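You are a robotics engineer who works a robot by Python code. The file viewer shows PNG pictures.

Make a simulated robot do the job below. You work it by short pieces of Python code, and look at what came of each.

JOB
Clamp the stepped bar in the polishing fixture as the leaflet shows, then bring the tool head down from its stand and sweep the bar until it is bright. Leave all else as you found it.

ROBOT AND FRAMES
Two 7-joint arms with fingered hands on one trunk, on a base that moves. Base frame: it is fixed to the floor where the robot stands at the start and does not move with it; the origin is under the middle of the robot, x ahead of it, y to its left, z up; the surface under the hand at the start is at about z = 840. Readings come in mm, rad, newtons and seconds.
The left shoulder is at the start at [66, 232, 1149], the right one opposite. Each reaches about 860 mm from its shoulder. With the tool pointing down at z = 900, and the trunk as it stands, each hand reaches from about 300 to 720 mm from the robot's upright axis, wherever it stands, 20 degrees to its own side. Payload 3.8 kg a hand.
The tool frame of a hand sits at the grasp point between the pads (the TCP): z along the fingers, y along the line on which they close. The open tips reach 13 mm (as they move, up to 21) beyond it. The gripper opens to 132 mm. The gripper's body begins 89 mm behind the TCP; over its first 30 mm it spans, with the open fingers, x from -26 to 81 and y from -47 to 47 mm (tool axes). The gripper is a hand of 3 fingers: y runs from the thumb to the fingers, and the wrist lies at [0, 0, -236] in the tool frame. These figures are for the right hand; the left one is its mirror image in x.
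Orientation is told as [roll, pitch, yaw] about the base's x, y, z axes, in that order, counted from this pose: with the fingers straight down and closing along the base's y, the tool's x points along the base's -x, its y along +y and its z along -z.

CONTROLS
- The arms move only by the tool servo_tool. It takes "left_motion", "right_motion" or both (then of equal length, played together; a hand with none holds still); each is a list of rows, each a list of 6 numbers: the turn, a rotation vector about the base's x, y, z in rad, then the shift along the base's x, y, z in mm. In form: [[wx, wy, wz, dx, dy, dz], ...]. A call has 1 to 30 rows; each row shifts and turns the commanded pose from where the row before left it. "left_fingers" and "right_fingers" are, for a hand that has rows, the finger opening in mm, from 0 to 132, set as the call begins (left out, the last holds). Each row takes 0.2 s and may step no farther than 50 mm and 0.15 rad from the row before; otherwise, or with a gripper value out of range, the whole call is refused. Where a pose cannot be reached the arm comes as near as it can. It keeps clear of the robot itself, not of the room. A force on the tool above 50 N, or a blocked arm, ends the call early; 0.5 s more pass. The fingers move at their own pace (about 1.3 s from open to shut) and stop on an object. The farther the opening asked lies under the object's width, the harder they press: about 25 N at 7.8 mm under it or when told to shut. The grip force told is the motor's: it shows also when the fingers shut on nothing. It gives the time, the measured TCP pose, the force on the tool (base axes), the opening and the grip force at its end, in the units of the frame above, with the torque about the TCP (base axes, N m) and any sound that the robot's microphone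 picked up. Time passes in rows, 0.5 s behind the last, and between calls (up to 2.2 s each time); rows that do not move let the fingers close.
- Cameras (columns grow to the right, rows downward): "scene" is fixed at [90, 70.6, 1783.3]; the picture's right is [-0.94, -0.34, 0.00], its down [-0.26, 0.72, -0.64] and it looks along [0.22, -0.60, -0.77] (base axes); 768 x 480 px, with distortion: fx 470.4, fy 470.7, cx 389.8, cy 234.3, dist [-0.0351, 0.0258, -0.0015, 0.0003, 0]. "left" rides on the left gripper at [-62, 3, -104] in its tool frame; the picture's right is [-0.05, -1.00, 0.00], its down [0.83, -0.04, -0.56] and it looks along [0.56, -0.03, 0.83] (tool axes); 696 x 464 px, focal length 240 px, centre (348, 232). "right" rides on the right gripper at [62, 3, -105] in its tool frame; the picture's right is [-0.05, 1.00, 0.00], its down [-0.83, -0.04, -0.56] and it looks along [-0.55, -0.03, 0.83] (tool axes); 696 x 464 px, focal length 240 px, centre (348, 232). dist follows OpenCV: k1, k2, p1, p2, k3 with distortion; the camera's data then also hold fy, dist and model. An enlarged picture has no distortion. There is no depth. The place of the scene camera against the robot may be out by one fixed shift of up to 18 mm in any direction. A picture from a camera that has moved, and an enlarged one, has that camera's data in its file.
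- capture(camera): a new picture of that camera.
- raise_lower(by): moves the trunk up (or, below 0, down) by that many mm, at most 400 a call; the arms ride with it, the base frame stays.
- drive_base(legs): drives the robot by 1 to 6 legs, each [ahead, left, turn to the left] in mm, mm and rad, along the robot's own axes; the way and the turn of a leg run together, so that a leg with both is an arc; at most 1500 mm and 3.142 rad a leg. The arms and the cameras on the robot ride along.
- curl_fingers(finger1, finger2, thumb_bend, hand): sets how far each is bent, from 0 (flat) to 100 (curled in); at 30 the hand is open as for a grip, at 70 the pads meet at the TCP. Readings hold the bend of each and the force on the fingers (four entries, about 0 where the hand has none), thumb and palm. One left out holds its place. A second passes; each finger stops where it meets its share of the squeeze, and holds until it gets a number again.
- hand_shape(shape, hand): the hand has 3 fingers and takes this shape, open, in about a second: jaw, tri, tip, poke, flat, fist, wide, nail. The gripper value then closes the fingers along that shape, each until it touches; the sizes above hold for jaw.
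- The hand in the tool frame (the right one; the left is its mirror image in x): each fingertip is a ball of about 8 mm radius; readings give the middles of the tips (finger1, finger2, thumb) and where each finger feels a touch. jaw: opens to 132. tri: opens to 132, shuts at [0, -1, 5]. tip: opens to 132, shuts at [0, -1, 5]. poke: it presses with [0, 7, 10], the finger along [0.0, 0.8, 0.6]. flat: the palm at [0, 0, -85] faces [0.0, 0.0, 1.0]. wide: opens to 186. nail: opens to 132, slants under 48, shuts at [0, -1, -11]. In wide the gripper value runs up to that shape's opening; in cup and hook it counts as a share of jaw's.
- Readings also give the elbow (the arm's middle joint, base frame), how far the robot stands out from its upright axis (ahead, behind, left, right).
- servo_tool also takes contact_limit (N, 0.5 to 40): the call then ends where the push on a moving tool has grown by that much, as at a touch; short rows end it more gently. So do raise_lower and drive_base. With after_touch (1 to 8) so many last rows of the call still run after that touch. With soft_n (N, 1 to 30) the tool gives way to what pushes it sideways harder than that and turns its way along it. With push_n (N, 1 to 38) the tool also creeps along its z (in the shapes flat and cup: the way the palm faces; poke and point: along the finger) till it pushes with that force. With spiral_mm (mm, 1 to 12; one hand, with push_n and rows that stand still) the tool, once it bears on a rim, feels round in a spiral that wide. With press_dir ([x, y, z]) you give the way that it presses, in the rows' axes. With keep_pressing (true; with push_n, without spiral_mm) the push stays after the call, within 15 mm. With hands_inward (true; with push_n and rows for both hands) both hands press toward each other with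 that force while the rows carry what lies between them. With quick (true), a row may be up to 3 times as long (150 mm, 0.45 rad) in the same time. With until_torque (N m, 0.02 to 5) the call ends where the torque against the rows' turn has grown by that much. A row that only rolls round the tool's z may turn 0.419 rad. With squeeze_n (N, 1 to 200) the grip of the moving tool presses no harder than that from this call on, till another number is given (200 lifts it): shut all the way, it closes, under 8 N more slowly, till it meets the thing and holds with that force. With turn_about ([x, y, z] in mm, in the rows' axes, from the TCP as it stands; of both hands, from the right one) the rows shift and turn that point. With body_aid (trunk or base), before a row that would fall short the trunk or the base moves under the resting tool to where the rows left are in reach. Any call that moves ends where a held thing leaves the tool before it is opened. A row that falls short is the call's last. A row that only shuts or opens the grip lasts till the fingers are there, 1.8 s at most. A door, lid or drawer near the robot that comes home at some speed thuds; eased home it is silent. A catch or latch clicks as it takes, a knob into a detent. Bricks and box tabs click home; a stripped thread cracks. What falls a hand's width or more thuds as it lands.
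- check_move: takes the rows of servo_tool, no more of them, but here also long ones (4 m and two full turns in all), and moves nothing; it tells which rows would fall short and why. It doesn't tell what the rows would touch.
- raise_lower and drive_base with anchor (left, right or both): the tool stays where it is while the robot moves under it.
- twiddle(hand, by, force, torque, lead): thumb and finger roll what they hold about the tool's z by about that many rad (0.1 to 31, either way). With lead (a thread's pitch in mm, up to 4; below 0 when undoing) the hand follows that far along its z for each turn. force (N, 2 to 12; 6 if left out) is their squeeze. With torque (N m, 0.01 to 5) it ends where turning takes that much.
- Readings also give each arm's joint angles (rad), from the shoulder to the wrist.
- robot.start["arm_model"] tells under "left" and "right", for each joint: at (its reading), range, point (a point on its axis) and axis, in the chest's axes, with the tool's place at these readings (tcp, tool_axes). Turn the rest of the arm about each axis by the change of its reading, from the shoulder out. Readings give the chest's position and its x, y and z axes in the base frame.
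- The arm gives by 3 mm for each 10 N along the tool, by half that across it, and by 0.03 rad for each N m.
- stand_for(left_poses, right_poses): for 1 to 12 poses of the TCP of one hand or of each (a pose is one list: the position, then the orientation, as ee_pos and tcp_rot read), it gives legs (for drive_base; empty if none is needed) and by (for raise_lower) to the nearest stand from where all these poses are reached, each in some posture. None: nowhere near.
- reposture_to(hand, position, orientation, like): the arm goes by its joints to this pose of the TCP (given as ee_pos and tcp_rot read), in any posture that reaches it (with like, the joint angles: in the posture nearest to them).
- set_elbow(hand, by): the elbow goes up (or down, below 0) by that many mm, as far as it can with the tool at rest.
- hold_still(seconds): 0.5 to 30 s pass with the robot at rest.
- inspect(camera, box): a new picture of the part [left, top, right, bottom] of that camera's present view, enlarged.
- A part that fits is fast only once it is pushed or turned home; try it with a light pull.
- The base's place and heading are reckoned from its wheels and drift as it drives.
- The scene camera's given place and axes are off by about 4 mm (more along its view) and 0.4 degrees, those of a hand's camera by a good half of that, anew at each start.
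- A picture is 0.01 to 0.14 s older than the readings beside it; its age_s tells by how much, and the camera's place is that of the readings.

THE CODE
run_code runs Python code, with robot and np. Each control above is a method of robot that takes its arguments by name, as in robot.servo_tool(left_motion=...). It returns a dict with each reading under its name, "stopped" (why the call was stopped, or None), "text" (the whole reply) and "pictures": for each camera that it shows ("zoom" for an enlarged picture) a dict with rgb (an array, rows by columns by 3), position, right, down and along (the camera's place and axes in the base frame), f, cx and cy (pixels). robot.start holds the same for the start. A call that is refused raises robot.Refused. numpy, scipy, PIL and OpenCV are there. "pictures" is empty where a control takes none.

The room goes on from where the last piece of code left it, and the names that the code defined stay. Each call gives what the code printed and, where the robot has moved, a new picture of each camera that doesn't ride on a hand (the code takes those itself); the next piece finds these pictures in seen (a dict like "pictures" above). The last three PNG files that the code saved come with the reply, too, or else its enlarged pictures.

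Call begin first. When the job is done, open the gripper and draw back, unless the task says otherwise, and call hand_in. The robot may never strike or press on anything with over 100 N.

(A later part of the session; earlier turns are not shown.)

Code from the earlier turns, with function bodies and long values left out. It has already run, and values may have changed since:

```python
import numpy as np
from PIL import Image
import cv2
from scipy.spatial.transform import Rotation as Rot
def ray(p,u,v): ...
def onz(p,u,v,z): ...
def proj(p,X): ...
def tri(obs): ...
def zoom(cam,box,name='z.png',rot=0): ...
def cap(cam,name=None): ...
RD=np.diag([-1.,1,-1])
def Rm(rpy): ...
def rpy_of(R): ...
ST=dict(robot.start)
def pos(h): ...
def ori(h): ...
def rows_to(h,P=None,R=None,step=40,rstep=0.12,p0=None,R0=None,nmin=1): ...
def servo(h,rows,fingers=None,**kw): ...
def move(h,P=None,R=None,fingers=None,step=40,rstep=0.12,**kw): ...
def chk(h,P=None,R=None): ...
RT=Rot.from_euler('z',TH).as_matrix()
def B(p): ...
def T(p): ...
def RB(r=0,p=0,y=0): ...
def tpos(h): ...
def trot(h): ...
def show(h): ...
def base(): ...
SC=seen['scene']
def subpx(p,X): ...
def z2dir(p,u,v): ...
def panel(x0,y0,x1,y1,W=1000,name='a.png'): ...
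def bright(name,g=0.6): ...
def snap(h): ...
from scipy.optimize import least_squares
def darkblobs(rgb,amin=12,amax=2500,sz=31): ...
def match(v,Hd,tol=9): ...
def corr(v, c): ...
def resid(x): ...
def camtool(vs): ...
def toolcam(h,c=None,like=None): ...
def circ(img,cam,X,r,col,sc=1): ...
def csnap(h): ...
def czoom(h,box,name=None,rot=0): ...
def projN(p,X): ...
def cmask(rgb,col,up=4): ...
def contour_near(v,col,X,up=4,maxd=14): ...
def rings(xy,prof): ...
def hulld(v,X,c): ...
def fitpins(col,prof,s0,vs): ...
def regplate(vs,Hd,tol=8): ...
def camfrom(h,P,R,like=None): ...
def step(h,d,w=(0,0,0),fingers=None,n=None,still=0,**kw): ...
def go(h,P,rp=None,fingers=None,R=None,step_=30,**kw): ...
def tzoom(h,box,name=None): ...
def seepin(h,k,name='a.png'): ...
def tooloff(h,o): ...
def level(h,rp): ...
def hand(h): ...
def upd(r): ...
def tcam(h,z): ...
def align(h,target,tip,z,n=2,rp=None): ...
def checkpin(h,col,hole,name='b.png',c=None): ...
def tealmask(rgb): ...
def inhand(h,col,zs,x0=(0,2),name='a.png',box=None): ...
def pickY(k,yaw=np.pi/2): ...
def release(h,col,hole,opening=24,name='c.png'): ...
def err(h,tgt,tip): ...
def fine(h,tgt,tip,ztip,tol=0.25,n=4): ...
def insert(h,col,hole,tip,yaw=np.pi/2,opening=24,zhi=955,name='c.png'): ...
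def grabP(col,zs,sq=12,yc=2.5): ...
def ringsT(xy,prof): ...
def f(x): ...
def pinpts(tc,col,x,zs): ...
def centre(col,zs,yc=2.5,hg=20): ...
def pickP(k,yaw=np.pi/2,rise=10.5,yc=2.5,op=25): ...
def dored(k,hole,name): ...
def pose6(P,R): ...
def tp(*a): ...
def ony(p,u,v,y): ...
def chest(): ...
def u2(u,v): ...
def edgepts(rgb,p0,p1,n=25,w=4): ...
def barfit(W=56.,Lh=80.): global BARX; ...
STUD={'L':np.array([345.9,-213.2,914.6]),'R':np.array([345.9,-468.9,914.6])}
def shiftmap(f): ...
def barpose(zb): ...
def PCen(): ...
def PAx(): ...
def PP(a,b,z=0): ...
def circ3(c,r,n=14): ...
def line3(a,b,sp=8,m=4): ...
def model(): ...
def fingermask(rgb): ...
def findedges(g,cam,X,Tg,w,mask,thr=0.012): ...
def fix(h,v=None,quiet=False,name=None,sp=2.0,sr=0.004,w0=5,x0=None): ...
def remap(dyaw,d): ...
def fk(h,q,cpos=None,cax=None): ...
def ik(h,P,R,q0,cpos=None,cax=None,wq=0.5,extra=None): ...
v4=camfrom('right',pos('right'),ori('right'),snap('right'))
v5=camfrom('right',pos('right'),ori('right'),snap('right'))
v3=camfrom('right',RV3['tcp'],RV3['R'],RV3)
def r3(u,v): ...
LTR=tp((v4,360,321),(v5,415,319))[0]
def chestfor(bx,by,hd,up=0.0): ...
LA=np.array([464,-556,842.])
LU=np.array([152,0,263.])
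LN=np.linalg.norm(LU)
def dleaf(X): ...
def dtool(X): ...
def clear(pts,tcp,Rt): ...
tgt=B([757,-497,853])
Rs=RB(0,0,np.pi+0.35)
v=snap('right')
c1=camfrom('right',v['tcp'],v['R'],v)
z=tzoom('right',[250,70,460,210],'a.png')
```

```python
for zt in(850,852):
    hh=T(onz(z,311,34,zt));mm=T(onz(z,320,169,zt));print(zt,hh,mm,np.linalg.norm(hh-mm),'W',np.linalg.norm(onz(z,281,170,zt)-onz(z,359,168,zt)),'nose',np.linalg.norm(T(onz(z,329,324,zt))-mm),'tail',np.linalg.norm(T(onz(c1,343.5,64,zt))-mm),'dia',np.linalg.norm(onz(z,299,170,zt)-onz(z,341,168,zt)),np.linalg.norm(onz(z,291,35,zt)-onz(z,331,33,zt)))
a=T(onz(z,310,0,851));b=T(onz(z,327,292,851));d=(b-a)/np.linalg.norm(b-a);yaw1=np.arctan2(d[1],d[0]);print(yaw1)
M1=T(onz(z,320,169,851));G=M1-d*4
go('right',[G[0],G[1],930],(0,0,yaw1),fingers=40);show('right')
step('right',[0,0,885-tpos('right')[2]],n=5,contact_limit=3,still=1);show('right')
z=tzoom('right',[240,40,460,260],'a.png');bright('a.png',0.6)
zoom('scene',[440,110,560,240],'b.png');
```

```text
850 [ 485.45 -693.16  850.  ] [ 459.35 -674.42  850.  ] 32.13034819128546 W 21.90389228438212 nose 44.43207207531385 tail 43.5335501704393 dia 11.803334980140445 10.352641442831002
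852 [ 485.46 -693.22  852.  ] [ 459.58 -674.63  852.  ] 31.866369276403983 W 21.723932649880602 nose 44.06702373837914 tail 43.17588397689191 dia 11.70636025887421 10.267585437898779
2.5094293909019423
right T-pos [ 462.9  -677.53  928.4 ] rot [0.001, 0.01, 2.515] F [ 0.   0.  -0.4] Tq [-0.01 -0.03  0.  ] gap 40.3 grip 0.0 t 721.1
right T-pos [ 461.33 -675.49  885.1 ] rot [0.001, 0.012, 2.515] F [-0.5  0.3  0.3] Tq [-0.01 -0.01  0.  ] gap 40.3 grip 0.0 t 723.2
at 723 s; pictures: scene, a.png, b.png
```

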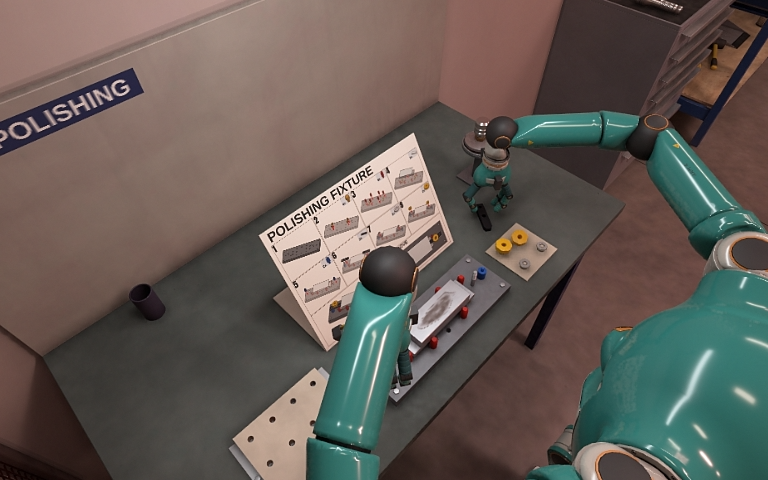

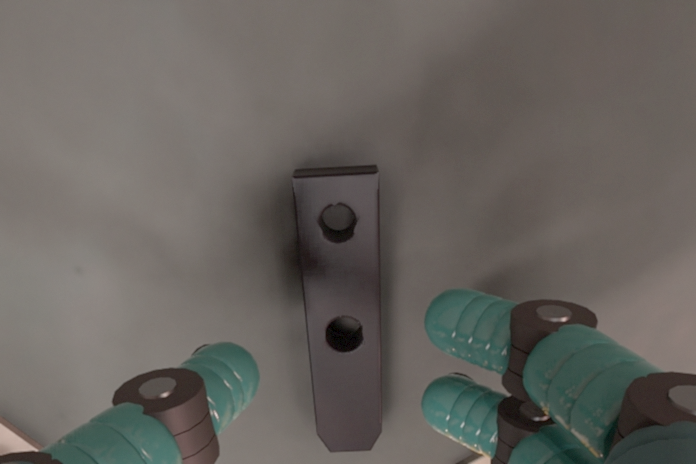

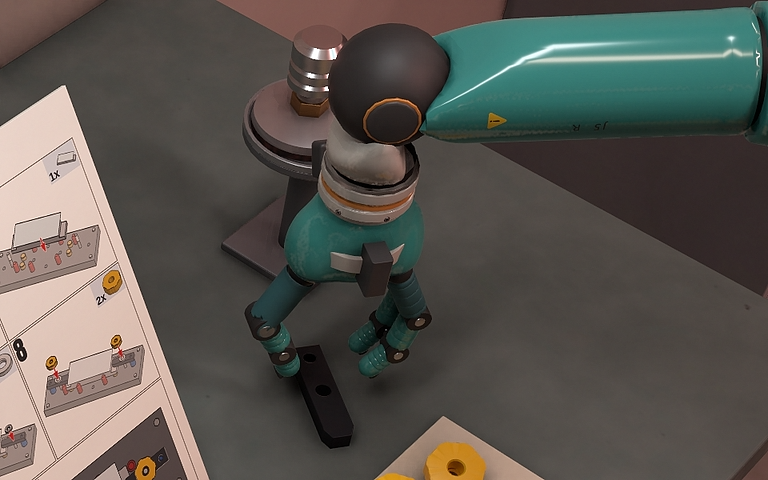

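```python
step('right',[0,0,-24],n=6,contact_limit=3,still=1);show('right')
r=step('right',[0,0,-12],n=18,contact_limit=2.0);show('right');hand('right')
step('right',[0,0,0.6],still=1)
SW=11.0
def strapmodel():
    F=[line3(np.array([-38.,s*SW,0]),np.array([43.5,s*SW,0]),sp=3,m=2) for s in(1,-1)]
    F+=[line3(np.array([43.7,-SW,0]),np.array([43.7,SW,0]),sp=2,m=2),line3(np.array([-44.,-6,0]),np.array([-44.,6,0]),sp=2,m=1)]
    F+=[circ3([0,0,0],5.8,28),circ3([32,0,0],5.1,24)]
    return np.vstack([f[0] for f in F]),np.vstack([f[1] for f in F]),np.concatenate([[i]*len(f[0]) for i,f in enumerate(F)])
def objfit(h,modelf,x0,box,name='a.png',sig=(5,5,1.0,0.03,0.03,0.1),ws=(14,8,4,3),thr=0.003,cam=None):
    """6-dof pose (position, rotvec) of an edge model; tool frame, or base frame if cam is given"""
    z=zoom(h,box,None);tc=tcam(h,z) if cam is None else camfrom(h,cam['tcp'],cam['R'],z)
    X0,T0,lab=modelf();x0=np.array(x0,float);x=x0.copy();sig=np.array(sig)
    g=cv2.GaussianBlur((z['rgb'].astype(np.float32)/255)**0.5,(0,0),1.2);mask=tealmask(z['rgb'])
    R0=Rot.from_rotvec(x0[3:]).as_matrix();dx=np.zeros(6)
    def tfm(dx):
        R=R0@Rot.from_rotvec(dx[3:]).as_matrix();return X0@R.T+x0[:3]+dx[:3],T0@R.T,R
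    for w in ws:
        X,Tg,R=tfm(dx);ok,E,N=findedges(g,tc,X,Tg,w,mask,thr)
        f=lambda d:((projN(tc,tfm(d)[0][ok])-E[ok])*N[ok]).sum(1)
        for it in range(4):
            wt=1/np.sqrt(1+(f(dx)/(w/5))**2)
            dx=least_squares(lambda d:np.r_[f(d)*wt/3,d/sig],dx,x_scale=[1,1,1,.02,.02,.02],max_nfev=4).x
    X,Tg,R=tfm(dx);r=f(dx);x=np.r_[x0[:3]+dx[:3],Rot.from_matrix(R).as_rotvec()]
    im=((z['rgb']/255.)**0.55*255).astype(np.uint8)
    for q,rr in zip(projN(tc,X[ok]),r): cv2.circle(im,tuple(np.int32(q.round())),1,(0,255,0) if abs(rr)<1.5 else (255,0,0),-1)
    if name: Image.fromarray(im).save(name)
    print('obj',x[:3] if cam is None else T(x[:3]),x[3:].round(3).tolist(),'in',(abs(r)<1.5).sum(),'/',len(r))
    return x
tc=toolcam('right');zz=zoom('right',[240,50,460,300],'b.png');bright('b.png',0.55)
```

```text
right T-pos [ 462.45 -675.54  862.2 ] rot [0.001, 0.012, 2.515] F [0.2 0.4 0.9] Tq [0.03 0.01 0.01] gap 40.3 grip 0.1 t 725.0
STOPPED: stopped in row 14 (right hand): the force on the tool changed by as much as was asked; the commanded pose now lies on the row's line, as far along as the tool got
right T-pos [ 462.31 -675.72  854.1 ] rot [0.001, 0.01, 2.515] F [0.4 0.1 0.3] Tq [ 0.   -0.01  0.  ] gap 40.4 grip 0.1 t 728.3
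 tips [[11.4, 28.4, 4.9], [-11.9, 27.5, 4.0], [0.3, -29.3, 3.5]] ff [0.0, 0.4, 0.0, 0.0, 0.0, 0.0] touch [None, [-17.1, 28.3, 14.1], None]
at 729 s; pictures: scene, b.png
```

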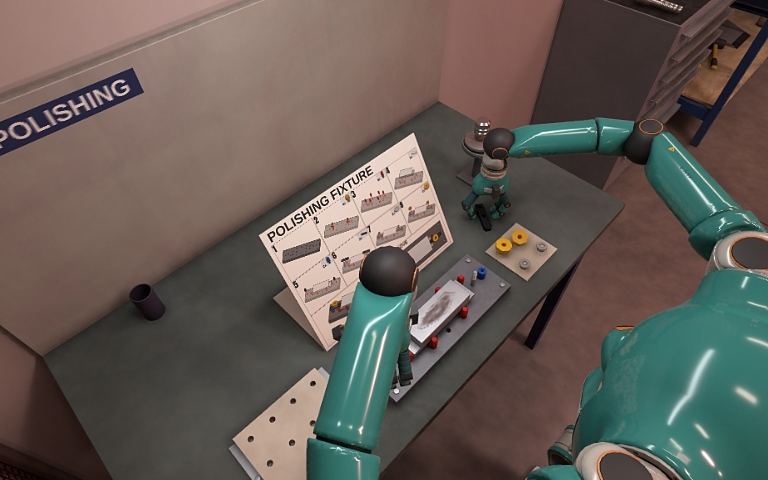

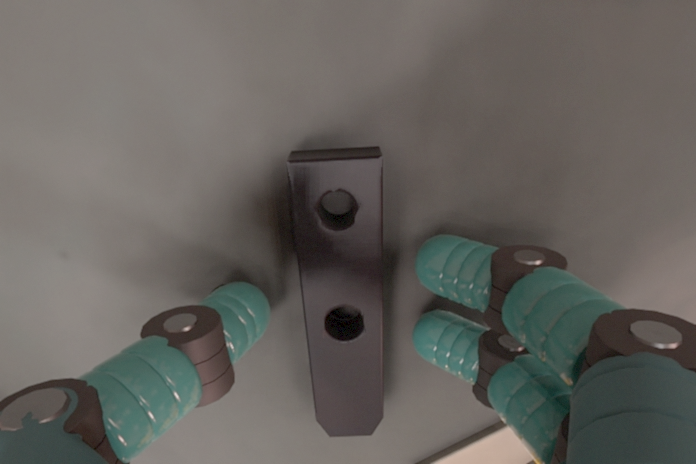

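```python
SB=[270,120,440,290]
x=objfit('right',strapmodel,[-4,0.5,2.2,0,0,0],SB,'a.png',sig=(5,5,3,0.02,0.02,0.1))
servo('right',[[0]*6]*3,0,squeeze_n=14);upd(robot.hold_still(seconds=1.5));show('right');hand('right')
step('right',[0,0,15],n=6,still=2);show('right');hand('right')
xs=objfit('right',strapmodel,x,SB,'b.png',sig=(3,3,1,0.05,0.05,0.05))
```

```text
obj [-4.5   0.33  3.43] [0.0, -0.009, -0.002] in 110 / 117
right T-pos [ 462.35 -675.81  854.  ] rot [0.001, 0.012, 2.515] F [-0.4 -0.4 -0.5] Tq [ 0.03 -0.01  0.01] gap 19.5 grip 14.0 t 731.8
 tips [[11.8, 16.8, 5.3], [-11.6, 16.7, 5.1], [0.3, -17.8, 3.1]] ff [5.8, 6.2, 0.1, 0.0, 12.0, 0.0] touch [[12.4, 10.8, 4.5], [-11.7, 11.2, 5.2], [-0.9, -10.9, 3.0]]
right T-pos [ 462.28 -675.4   871.5 ] rot [0.001, 0.012, 2.515] F [ 0.2 -0.  -2.2] Tq [ 0.01 -0.02 -0.01] gap 19.5 grip 13.8 t 733.5
 tips [[11.8, 16.8, 5.3], [-11.6, 16.7, 5.1], [0.3, -17.8, 3.1]] ff [5.9, 6.1, 0.0, 0.0, 12.0, 0.0] touch [[11.5, 10.8, 5.4], [-10.9, 10.9, 5.3], [-0.2, -10.7, 4.5]]
obj [-4.66  0.22  3.2 ] [0.0, -0.003, -0.002] in 99 / 104
at 734 s; pictures: scene, a.png, b.png
```

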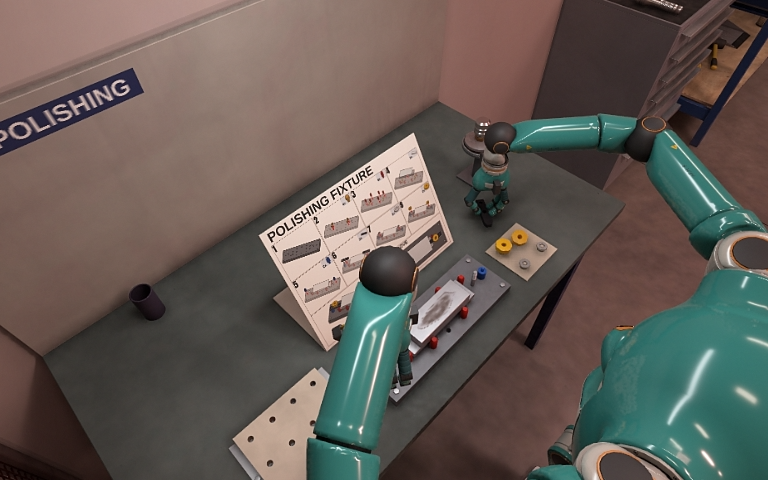

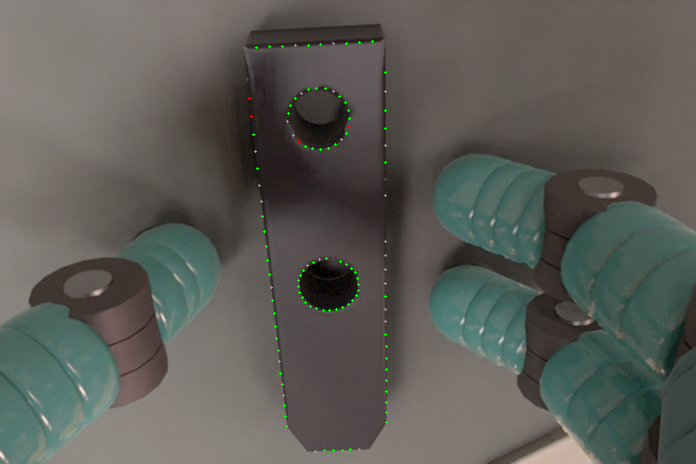

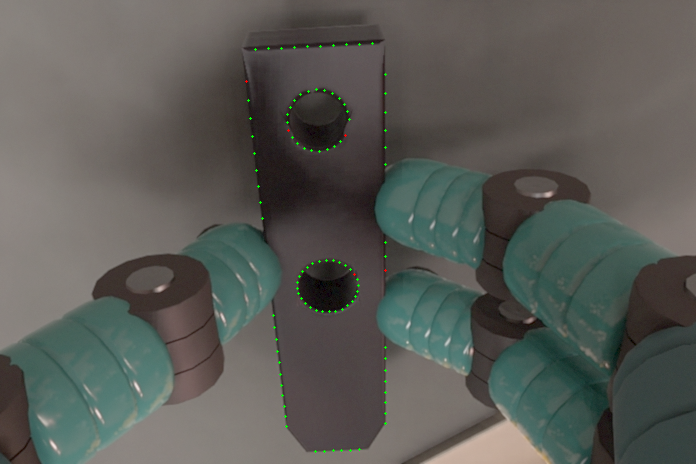

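```python
step('right',[0,0,40],n=4);go('right',[430,-640,985],(0,0,2.3),step_=20)
def PYaw():
    ex,ey=PAx();return np.arctan2(ey[1],ey[0])
def strapgoal(side,xs):
    yaw=PYaw() if side=='R' else PYaw()+np.pi
    Rs=Rot.from_rotvec(xs[3:]).as_matrix();return RB(0,0,yaw)@Rs.T, xs[:3]+Rs@np.array([0,0,12.])
Rg,tipS=strapgoal('R',xs)
go('right',STUD['R']+[0,0,45]-T(Rg@tipS),R=Rg,step_=20)
xs=objfit('right',strapmodel,xs,SB,None,sig=(3,3,1,0.05,0.05,0.05));Rg,tipS=strapgoal('R',xs)
c=fix('right',name='a.png')
w=T(Rot.from_matrix(Rg@c['R'].T).as_rotvec());step('right',[0,0,-25],w,still=1)
e,zt=fine('right',STUD['R'],tipS,STUD['R'][2]+4);print(e,zt);c=fix('right',name='a.png');print(c['res'])
zoom('right',SB,'b.png');bright('b.png')
zoom('scene',[440,240,520,310],'c.png');
```

```text
obj [-4.81  0.12  3.3 ] [0.0, 0.0, -0.002] in 86 / 104
fix n 94 / 125 tcp [ 345.87 -475.35  976.92] rot [0.0063, 0.0069, 1.5521] vs read [ 0.32 -0.27  0.42] [-2.9  0.4  1.1]
[-0.05  0.1 ] 917.6502165387034
fix n 85 / 113 tcp [ 345.94 -477.14  932.97] rot [0.0007, -0.0037, 1.5611] vs read [ 0.28 -0.57  0.77] [-0.3 -0.2 -1. ]
{np.str_('plate'): np.float64(-0.02), np.str_('studR'): np.float64(-0.87), np.str_('studL'): np.float64(-0.36), np.str_('reds'): np.float64(0.03)}
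at 740 s; pictures: scene, a.png, b.png, c.png
```

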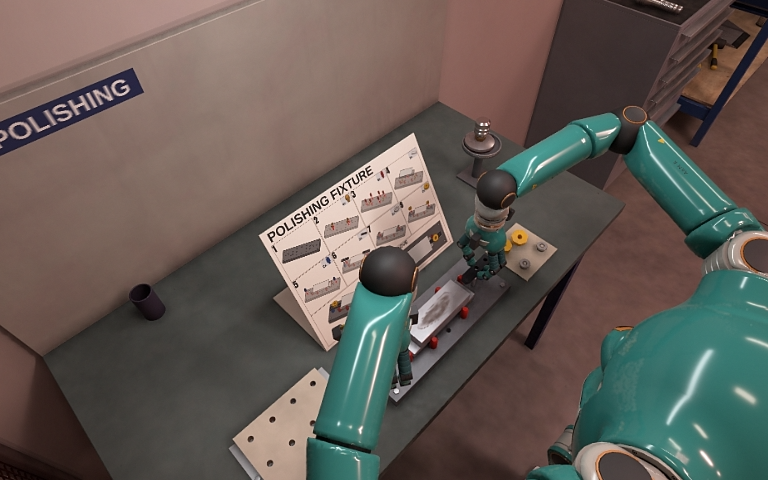

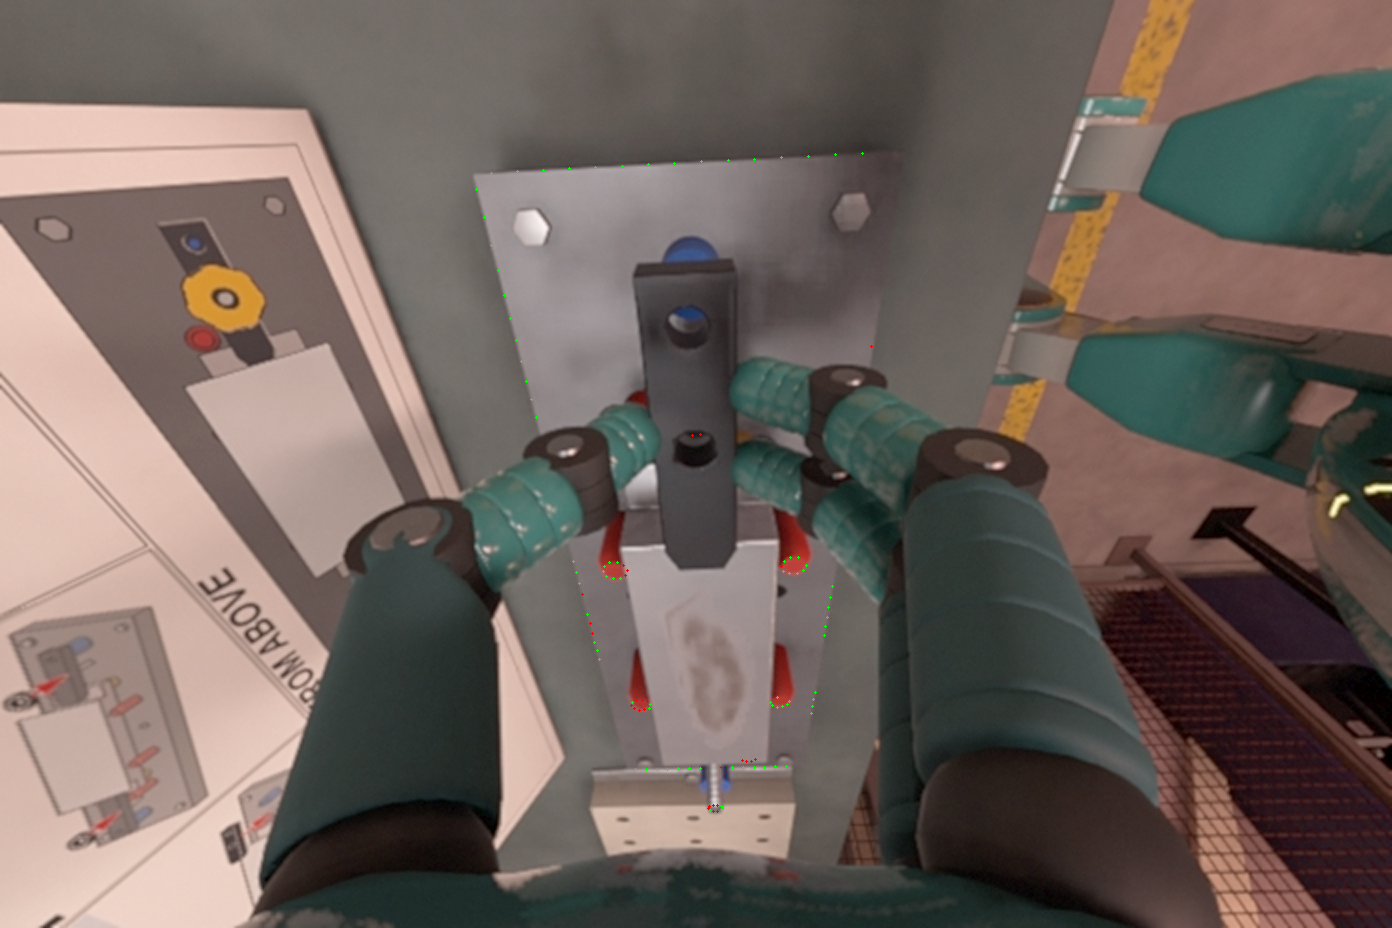

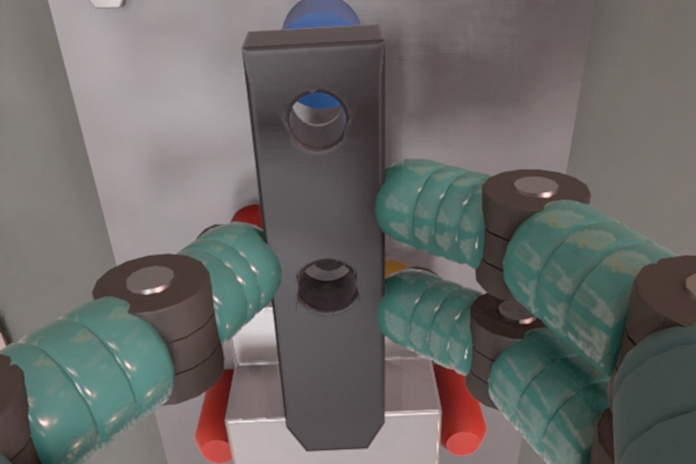

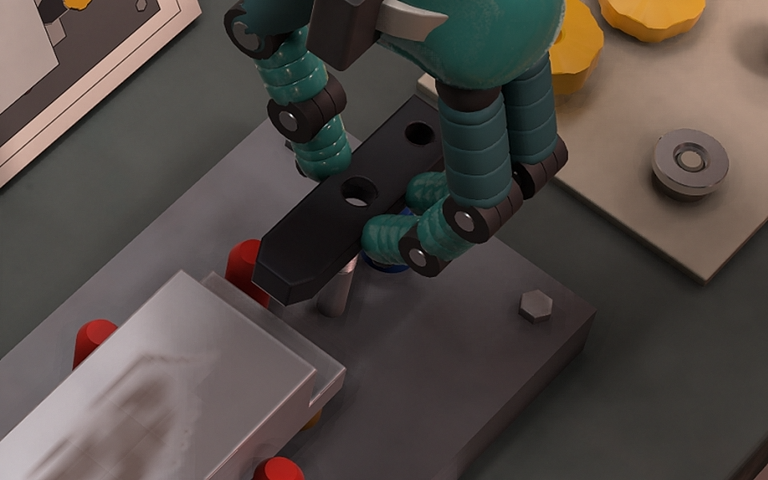

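```python
r=step('right',[0,0,-12],n=20,contact_limit=2.5);show('right');e,zt,c=err('right',STUD['R'],tipS);print(e,zt)
if not r.get('stopped'):
    r=step('right',[0,0,-20],n=28,contact_limit=3);show('right');e,zt,c=err('right',STUD['R'],tipS);print(e,zt)
xs2=objfit('right',strapmodel,xs,SB,'b.png',sig=(3,3,1,0.05,0.05,0.05))
zoom('scene',[440,240,520,310],'c.png');
```

```text
right T-pos [ 345.52 -477.95  919.3 ] rot [0.001, -0.005, 1.562] F [-0.9  0.8 -1.7] Tq [ 0.02 -0.01 -0.01] gap 19.2 grip 14.3 t 744.6
[-0.15 -0.12] 905.2857843191473
STOPPED: stopped in row 24 (right hand): the force on the tool changed by as much as was asked; the commanded pose now lies on the row's line, as far along as the tool got
right T-pos [ 345.11 -477.04  905.7 ] rot [0.001, -0.005, 1.562] F [ 0.4 -0.1  0.8] Tq [ 0.01 -0.04 -0.01] gap 19.2 grip 14.1 t 749.9
[-0.22  0.15] 891.0431193176992
obj [-4.69  0.03  3.01] [0.002, -0.012, -0.001] in 86 / 102
at 750 s; pictures: scene, b.png, c.png
```

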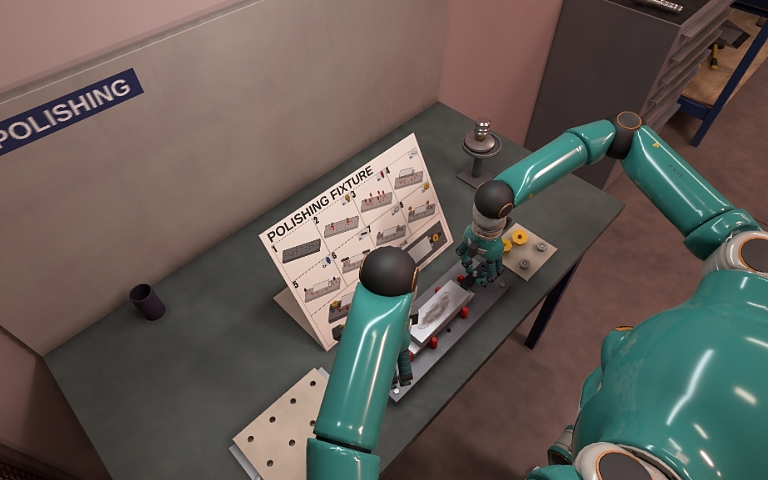

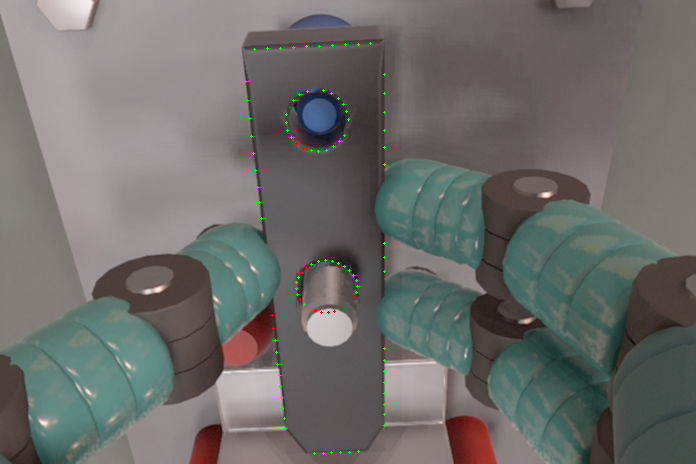

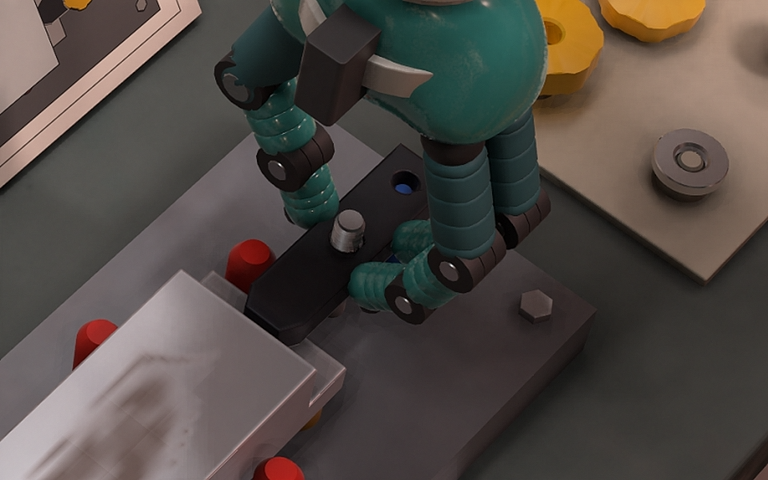

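```python
step('right',[0,0,0.3]);servo('right',[[0]*6]*3,32);hand('right')
step('right',[0,0,45],n=5,still=1);c=fix('right')
x=objfit('right',strapmodel,np.r_[B(np.r_[STUD['R'][:2],902]),Rot.from_matrix(RB(0,0,PYaw())).as_rotvec()],[270,90,440,260],'a.png',cam=c,sig=(3,3,3,0.05,0.05,0.05))
print(STUD['R'],rpy_of(RT.T@Rot.from_rotvec(x[3:]).as_matrix()))
go('right',[300,-620,1100],(0,0,1.57),fingers=40)
zoom('scene',[440,240,520,310],'c.png');
```

```text
tips [[12.3, 24.1, 4.6], [-11.8, 24.6, 4.4], [0.1, -25.9, 4.3]] ff [0.0, 0.0, 0.0, 0.0, 0.0, 0.0] touch None
fix n 103 / 140 tcp [ 345.42 -476.76  951.9 ] rot [-0.0008, 0.0008, 1.56] vs read [-0.11 -0.01  1.6 ] [-5.8  0.2 -2. ]
obj [ 346.07 -471.84  899.91] [-1.7, 2.626, 0.024] in 93 / 116
[ 345.8  -472.19  914.6 ] [ 0.01 -0.02  1.57]
at 755 s; pictures: scene, a.png, c.png
```

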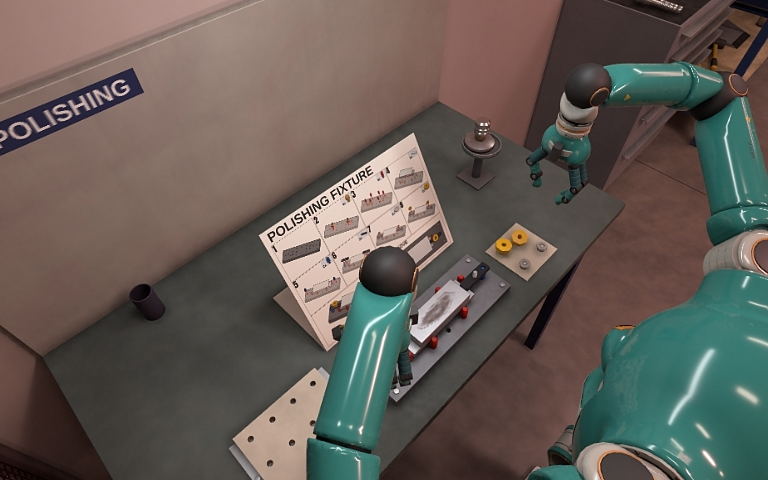

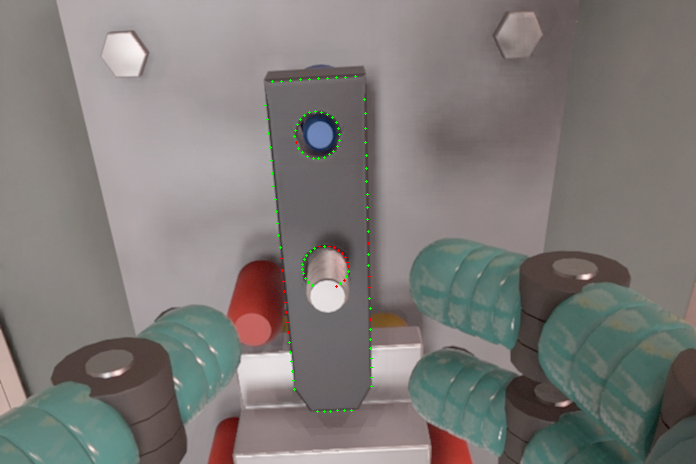

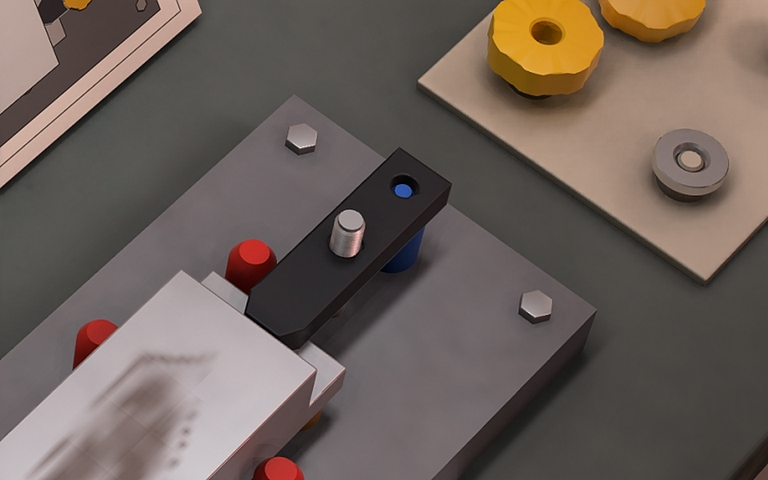

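```python
base()
r=chk('right',B([240,-680,1190]),RB(0,0,2.2))
go('right',[240,-680,1190],(0,0,2.2));show('right');print(ST['right_joint angles'],T(ST['right_elbow']))
upd(robot.drive_base(legs=[[0,-257,0],[0,0,0.905],[100*np.cos(0.9),-100*np.sin(0.9),0]]));base();show('right');show('left');print(T(ST['right_elbow']),T(ST['left_elbow']))
r=chk('left',B([150,-170,1020]),RB(-0.3,0,0)@RD@Rm([0,0,1.57]))
if 'every row' in r['text']:
    go('left',[150,-170,1020],R=RB(-0.3,0,0)@RD@Rm([0,0,1.57]),fingers=132);LV=csnap('left');Image.fromarray(cv2.resize(LV['rgb'],None,fx=2,fy=2,interpolation=cv2.INTER_CUBIC)).save('a.png');bright('a.png',0.7)
```

```text
base T [-117.58 -403.52] -0.005 trunk [-426.0, 55.0]
every row is in reach
right fingertips at the last pose, as now bent (base frame): [[-83.0, -737.0, 1184.0], [-88.0, -714.0, 1184.0], [-29.0, -714.0, 1185.0]]
right T-pos [ 240.6  -680.76 1189.1 ] rot [0.003, 0.0, 2.201] F [ 0.3 -1.2 -0.7] Tq [-0.    0.03  0.02] gap 39.3 grip 0.2 t 757.2
[2.279, 1.548, -1.134, 1.909, -0.932, 2.014, 0.415] [  86.51 -894.13 1282.3 ]
base T [ -25.55 -660.85] 0.906 trunk [-425.0, 56.0]
right T-pos [ 418.98 -547.54 1189.3 ] rot [0.003, 0.0, 3.111] F [-1.  -0.4 -0.4] Tq [-0.02 -0.03 -0.03] gap 39.3 grip 0.1 t 764.0
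left T-pos [  38.49 -173.26 1053.6 ] rot [-0.001, 0.001, 1.909] F [ 0.7 -0.7 -0.7] Tq [ 0.02 -0.04  0.  ] gap 59.5 grip 0.0 t 764.0
[ 494.55 -796.46 1282.1 ] [-247.59 -154.81 1202.3 ]
every row is in reach
left fingertips at the last pose, as now bent (base frame): [[37.0, -192.0, 1009.0], [27.0, -212.0, 1016.0], [103.0, -233.0, 1014.0]]
at 765 s; pictures: scene, a.png
```

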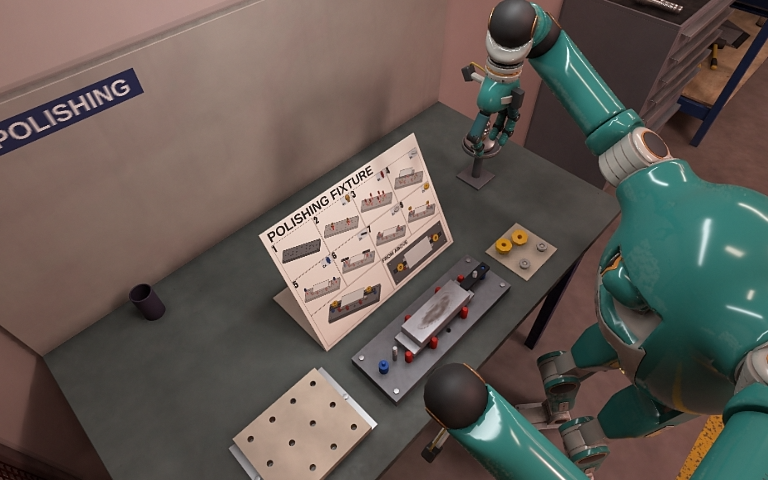

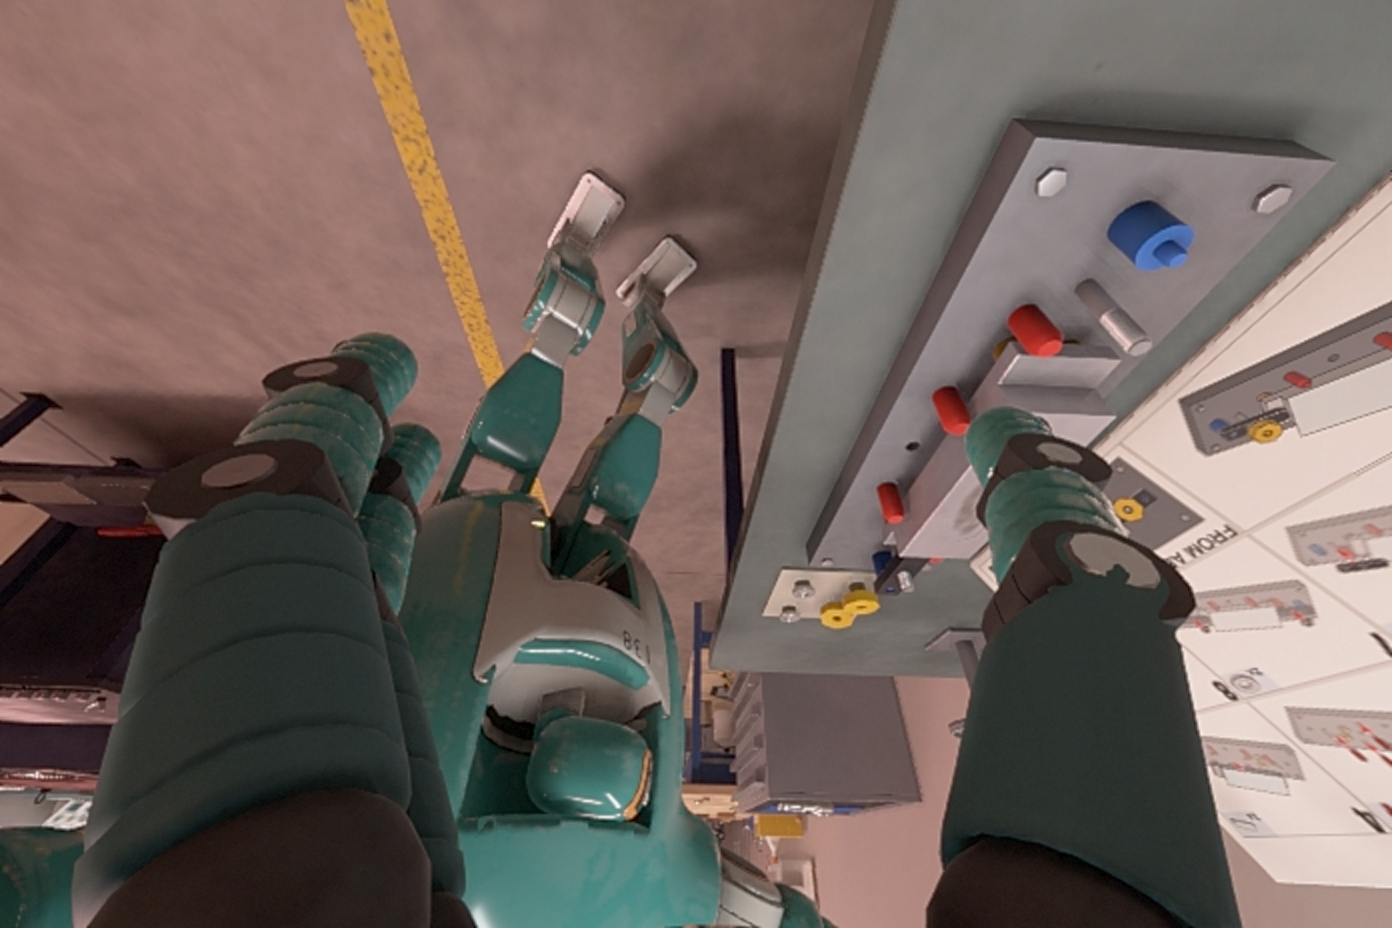

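```python
for u,v in [(630,545),(655,580),(672,620),(682,690),(683,780),(660,440),(697,375)]: print((u,v),ony(LV,u/2,v/2,-650).round(),ony(LV,u/2,v/2,-740).round())
print('edge',T(onz(LV,897/2,0,840)),T(onz(LV,711/2,667/2,840)))
```

```text
(630, 545) [  87. -650.  781.] [  78. -740.  730.]
(655, 580) [ 123. -650.  829.] [ 119. -740.  786.]
(672, 620) [ 147. -650.  879.] [ 147. -740.  844.]
(682, 690) [ 161. -650.  956.] [ 164. -740.  934.]
(683, 780) [ 165. -650. 1039.] [ 168. -740. 1030.]
(660, 440) [ 115. -650.  593.] [ 110. -740.  513.]
(697, 375) [ 171. -650.  435.] [ 174. -740.  329.]
edge [ 220.95 -113.79  840.  ] [ 219.44 -963.69  840.  ]
at 765 s; pictures: none, as the robot has not moved
```

```python
for bx,by,hd,up in [(25,-661,0.906,0),(25,-620,0.906,0),(25,-580,0.906,0),(25,-540,0.906,0),(25,-620,1.1,0),(25,-580,0.906,0.5)]:
    cp,ca=chestfor(bx,by,hd,up)
    q,e=ik('right',tgt,Rs,np.array([2,0.8,-1.3,0.8,-1.5,1.6,0]),cp,ca,wq=0.2,extra=lambda *a:np.maximum(90-np.concatenate(clear(*a)),0)*0.05)
    o=fk('right',q,cp,ca);c=clear(*o)
    q2,e2=ik('right',tgt,Rs,np.array([2,1.0,-1.3,1.2,-1.5,1.6,-0.8]),cp,ca,wq=0.5);o2=fk('right',q2,cp,ca);c2=clear(*o2)
    print((bx,by,hd,up),'err',round(e,1),'leaf',c[0].min().round(),'tool',c[1].min().round(),'elbow',T(o[0][3]).round(),'| default',c2[0].min().round(),c2[1].min().round(),T(o2[0][3]).round())
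```

```text
(25, -661, 0.906, 0) err 0.6 leaf 28.0 tool 84.0 elbow [ 571. -718. 1168.] | default 28.0 55.0 [ 573. -727. 1140.]
(25, -620, 0.906, 0) err 0.6 leaf 29.0 tool 87.0 elbow [ 573. -718. 1171.] | default 29.0 67.0 [ 574. -725. 1152.]
(25, -580, 0.906, 0) err 0.5 leaf 30.0 tool 170.0 elbow [ 558. -661. 1241.] | default 27.0 81.0 [ 571. -719. 1164.]
(25, -540, 0.906, 0) err 0.5 leaf 30.0 tool 177.0 elbow [ 557. -657. 1243.] | default 23.0 97.0 [ 564. -708. 1177.]
(25, -620, 1.1, 0) err 0.4 leaf 36.0 tool 157.0 elbow [ 573. -680. 1238.] | default 34.0 104.0 [ 581. -716. 1191.]
(25, -580, 0.906, 0.5) err 0.5 leaf 28.0 tool 187.0 elbow [ 550. -643. 1248.] | default 23.0 92.0 [ 563. -709. 1171.]
at 765 s; pictures: none, as the robot has not moved
```

```python
upd(robot.drive_base(legs=[[0,0,0.19],[60,-27,0]]));base()
go('left',[190,-150,1020],R=RB(-0.3,0,0)@RD@Rm([0,0,1.57]));LV=csnap('left');Image.fromarray(LV['rgb']).save('a.png');bright('a.png',0.7)
sv=[]
for P,rp in [([560,-620,1190],(0,0,2.2)),([640,-640,1190],(0,0,2.6)),([720,-600,1190],(0,0,3.2))]:
    r=robot.check_move(right_motion=rows_to('right',B(P),RB(*rp)))
    if 'every row' not in r['text']: print(P,r['text'][:150]);break
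    go('right',P,rp);show('right');v=snap('right');sv.append(camfrom('right',v['tcp'],v['R'],v))
print(ST['right_joint angles'],T(ST['right_elbow']))
Image.fromarray(np.vstack([np.hstack([sv[0]['rgb'],sv[1]['rgb']]),np.hstack([sv[-1]['rgb'],sv[-1]['rgb']*0])])).save('b.png')
```

```text
base T [  27.18 -616.83] 1.095 trunk [-426.0, 55.0]
[560, -620, 1190] right hand would fall short: row 4, 5, 6, 7, 8, 9, 10 (row 4: joint 1, 6 at its end (1 is at the shoulder); short by 6.0 mm and 0.035 rad; another pos
[2.269, 1.548, -1.14, 1.913, -0.935, 2.005, 0.412] [ 561.74 -655.08 1286.  ]
Traceback (most recent call last):
  File "code92", line 10, in <module>
    Image.fromarray(np.vstack([np.hstack([sv[0]['rgb'],sv[1]['rgb']]),np.hstack([sv[-1]['rgb'],sv[-1]['rgb']*0])])).save('b.png')
                                          ~~^^^
IndexError: list index out of range
at 769 s; pictures: scene, a.png
```

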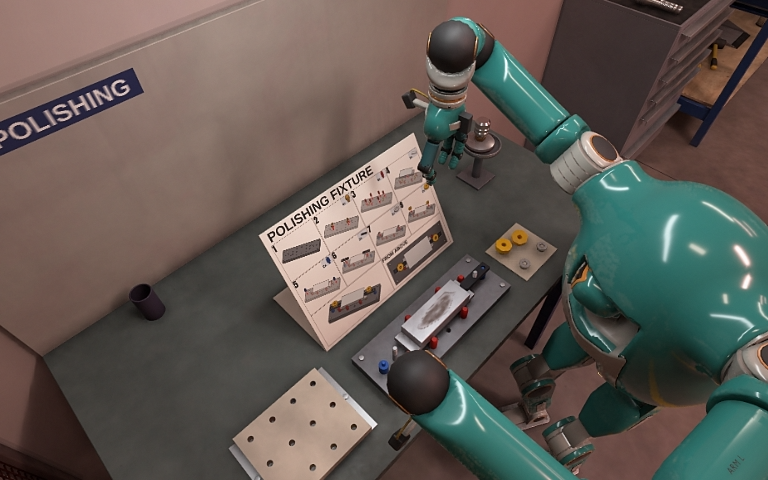

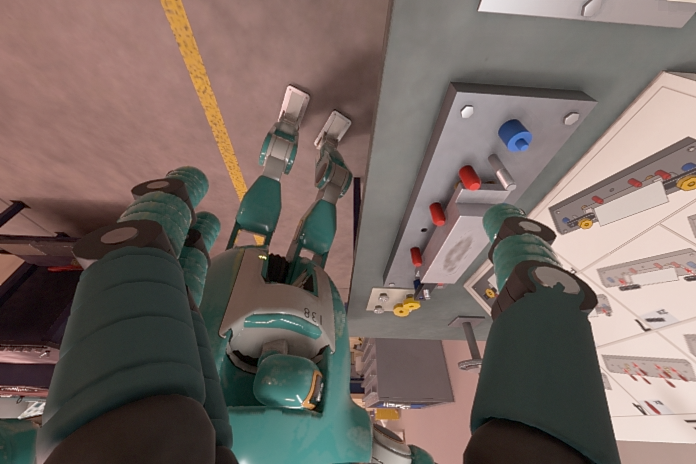

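```python
show('right')
sv=[]
for P,rp in [([540,-500,1180],(0,0,3.3)),([640,-540,1170],(0,0,3.4)),([745,-540,1160],(0,0,3.45))]:
    r=robot.check_move(right_motion=rows_to('right',B(P),RB(*rp)))
    if 'every row' not in r['text']: print(P,r['text'][:150]);break
    go('right',P,rp);show('right');v=snap('right');sv.append(camfrom('right',v['tcp'],v['R'],v))
print(ST['right_joint angles'],T(ST['right_elbow']))
Image.fromarray(np.hstack([v['rgb'] for v in sv[-2:]])).save('b.png');bright('b.png',0.7)
```

```text
right T-pos [ 441.66 -424.94 1188.5 ] rot [0.0, 0.002, -2.985] F [ 0.3 -0.2  0.3] Tq [-0.01  0.01 -0.01] gap 39.3 grip 0.0 t 769.1
[540, -500, 1180] right hand would fall short: row 4 (row 4: joint 1, 6 at its end (1 is at the shoulder); short by 15.0 mm and 0.0 rad; another posture of the arm reac
[2.269, 1.548, -1.14, 1.913, -0.935, 2.005, 0.412] [ 561.74 -655.08 1286.  ]
Traceback (most recent call last):
  File "code93", line 9, in <module>
    Image.fromarray(np.hstack([v['rgb'] for v in sv[-2:]])).save('b.png');bright('b.png',0.7)
                    ~~~~~~~~~^^^^^^^^^^^^^^^^^^^^^^^^^^^^^
ValueError: need at least one array to concatenate
at 769 s; pictures: scene
```

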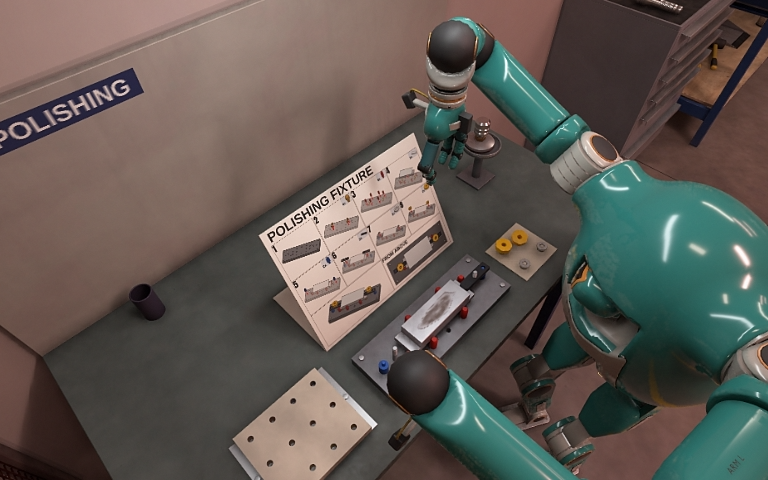

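```python
def RL(pitch,yaw,roll=0): return RB(roll,pitch,0)@RD@Rm([0,0,yaw])
def curclear():
    c=clear(*fk('right',ST['right_joint angles']));print('  clear leaf',c[0].min().round(),'tool',c[1].min().round(),'elbow',T(ST['right_elbow']).round(),ST['right_joint angles'])
sv=[]
for P,R in [([540,-480,1175],RL(-0.35,3.3)),([650,-520,1165],RL(-0.35,3.4)),([745,-530,1160],RL(-0.3,3.45)),([750,-530,1090],RL(0,3.45))]:
    r=robot.check_move(right_motion=rows_to('right',B(P),R))
    if 'every row' not in r['text']: print(P,r['text'][:150]);break
    go('right',P,R=R);show('right');curclear();v=snap('right');sv.append(camfrom('right',v['tcp'],v['R'],v))
if len(sv)>1: Image.fromarray(np.hstack([v['rgb'] for v in sv[-2:]])).save('b.png');bright('b.png',0.7)
```

```text
right T-pos [ 539.5  -479.48 1174.7 ] rot [0.059, 0.344, -2.971] F [ 0.2  0.2 -0.8] Tq [ 0.   -0.01 -0.04] gap 39.3 grip 0.1 t 770.5
  clear leaf 148.0 tool 182.0 elbow [ 553. -740. 1290.] [2.848, 1.773, -1.834, 2.086, -1.264, 2.016, 0.141]
[650, -520, 1165] right hand would fall short: row 1, 2, 3 (row 1: joint 1, 6 at its end (1 is at the shoulder); short by 20.0 mm and 0.017 rad; another posture of the
at 770 s; pictures: scene
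```

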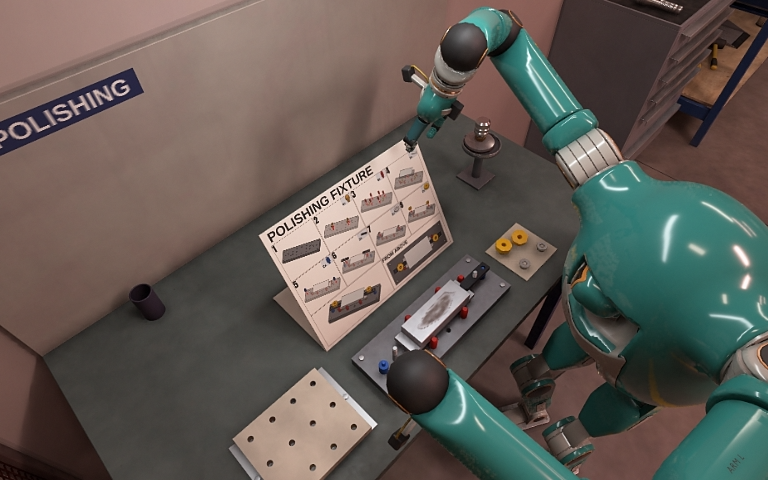

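```python
for P,R in [([560,-440,1175],RL(-0.1,3.3,0.4)),([660,-440,1170],RL(-0.1,3.4,0.4)),([750,-470,1160],RL(-0.1,3.45,0.35)),([755,-510,1060],RL(0,3.45,0.1))]:
    r=robot.check_move(right_motion=rows_to('right',B(P),R))
    if 'every row' not in r['text']: print(P,r['text'][:150]);break
    go('right',P,R=R);show('right');curclear();v=snap('right');sv.append(camfrom('right',v['tcp'],v['R'],v))
if len(sv)>1: Image.fromarray(np.hstack([v['rgb'] for v in sv[-2:]])).save('b.png');bright('b.png',0.7)
```

```text
right T-pos [ 560.14 -440.59 1176.2 ] rot [-0.379, 0.16, -2.993] F [ 1.3 -0.2 -0.8] Tq [-0.03  0.01  0.01] gap 39.3 grip 0.0 t 771.9
  clear leaf 126.0 tool 138.0 elbow [ 557. -787. 1236.] [2.806, 1.984, -1.791, 1.991, -1.223, 1.691, -0.056]
right T-pos [ 660.58 -440.86 1170.  ] rot [-0.361, 0.197, -2.899] F [0.1 0.  0.4] Tq [0.04 0.02 0.01] gap 39.3 grip 0.1 t 773.3
  clear leaf 109.0 tool 140.0 elbow [ 560. -780. 1242.] [2.677, 1.96, -1.815, 1.674, -1.278, 1.642, -0.485]
right T-pos [ 749.21 -469.62 1158.9 ] rot [-0.308, 0.2, -2.852] F [ 0.7  0.5 -0.6] Tq [-0.02  0.04  0.02] gap 39.3 grip 0.1 t 774.6
  clear leaf 144.0 tool 148.0 elbow [ 561. -763. 1252.] [2.562, 1.897, -1.819, 1.316, -1.288, 1.656, -0.85]
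right T-pos [ 754.74 -509.97 1060.8 ] rot [-0.098, 0.03, -2.827] F [-0.1  0.5  0.1] Tq [0.02 0.01 0.02] gap 39.3 grip 0.1 t 775.8
  clear leaf 102.0 tool 139.0 elbow [ 569. -760. 1239.] [2.363, 1.894, -1.906, 1.332, -1.269, 1.648, -0.909]
at 776 s; pictures: scene, b.png
```

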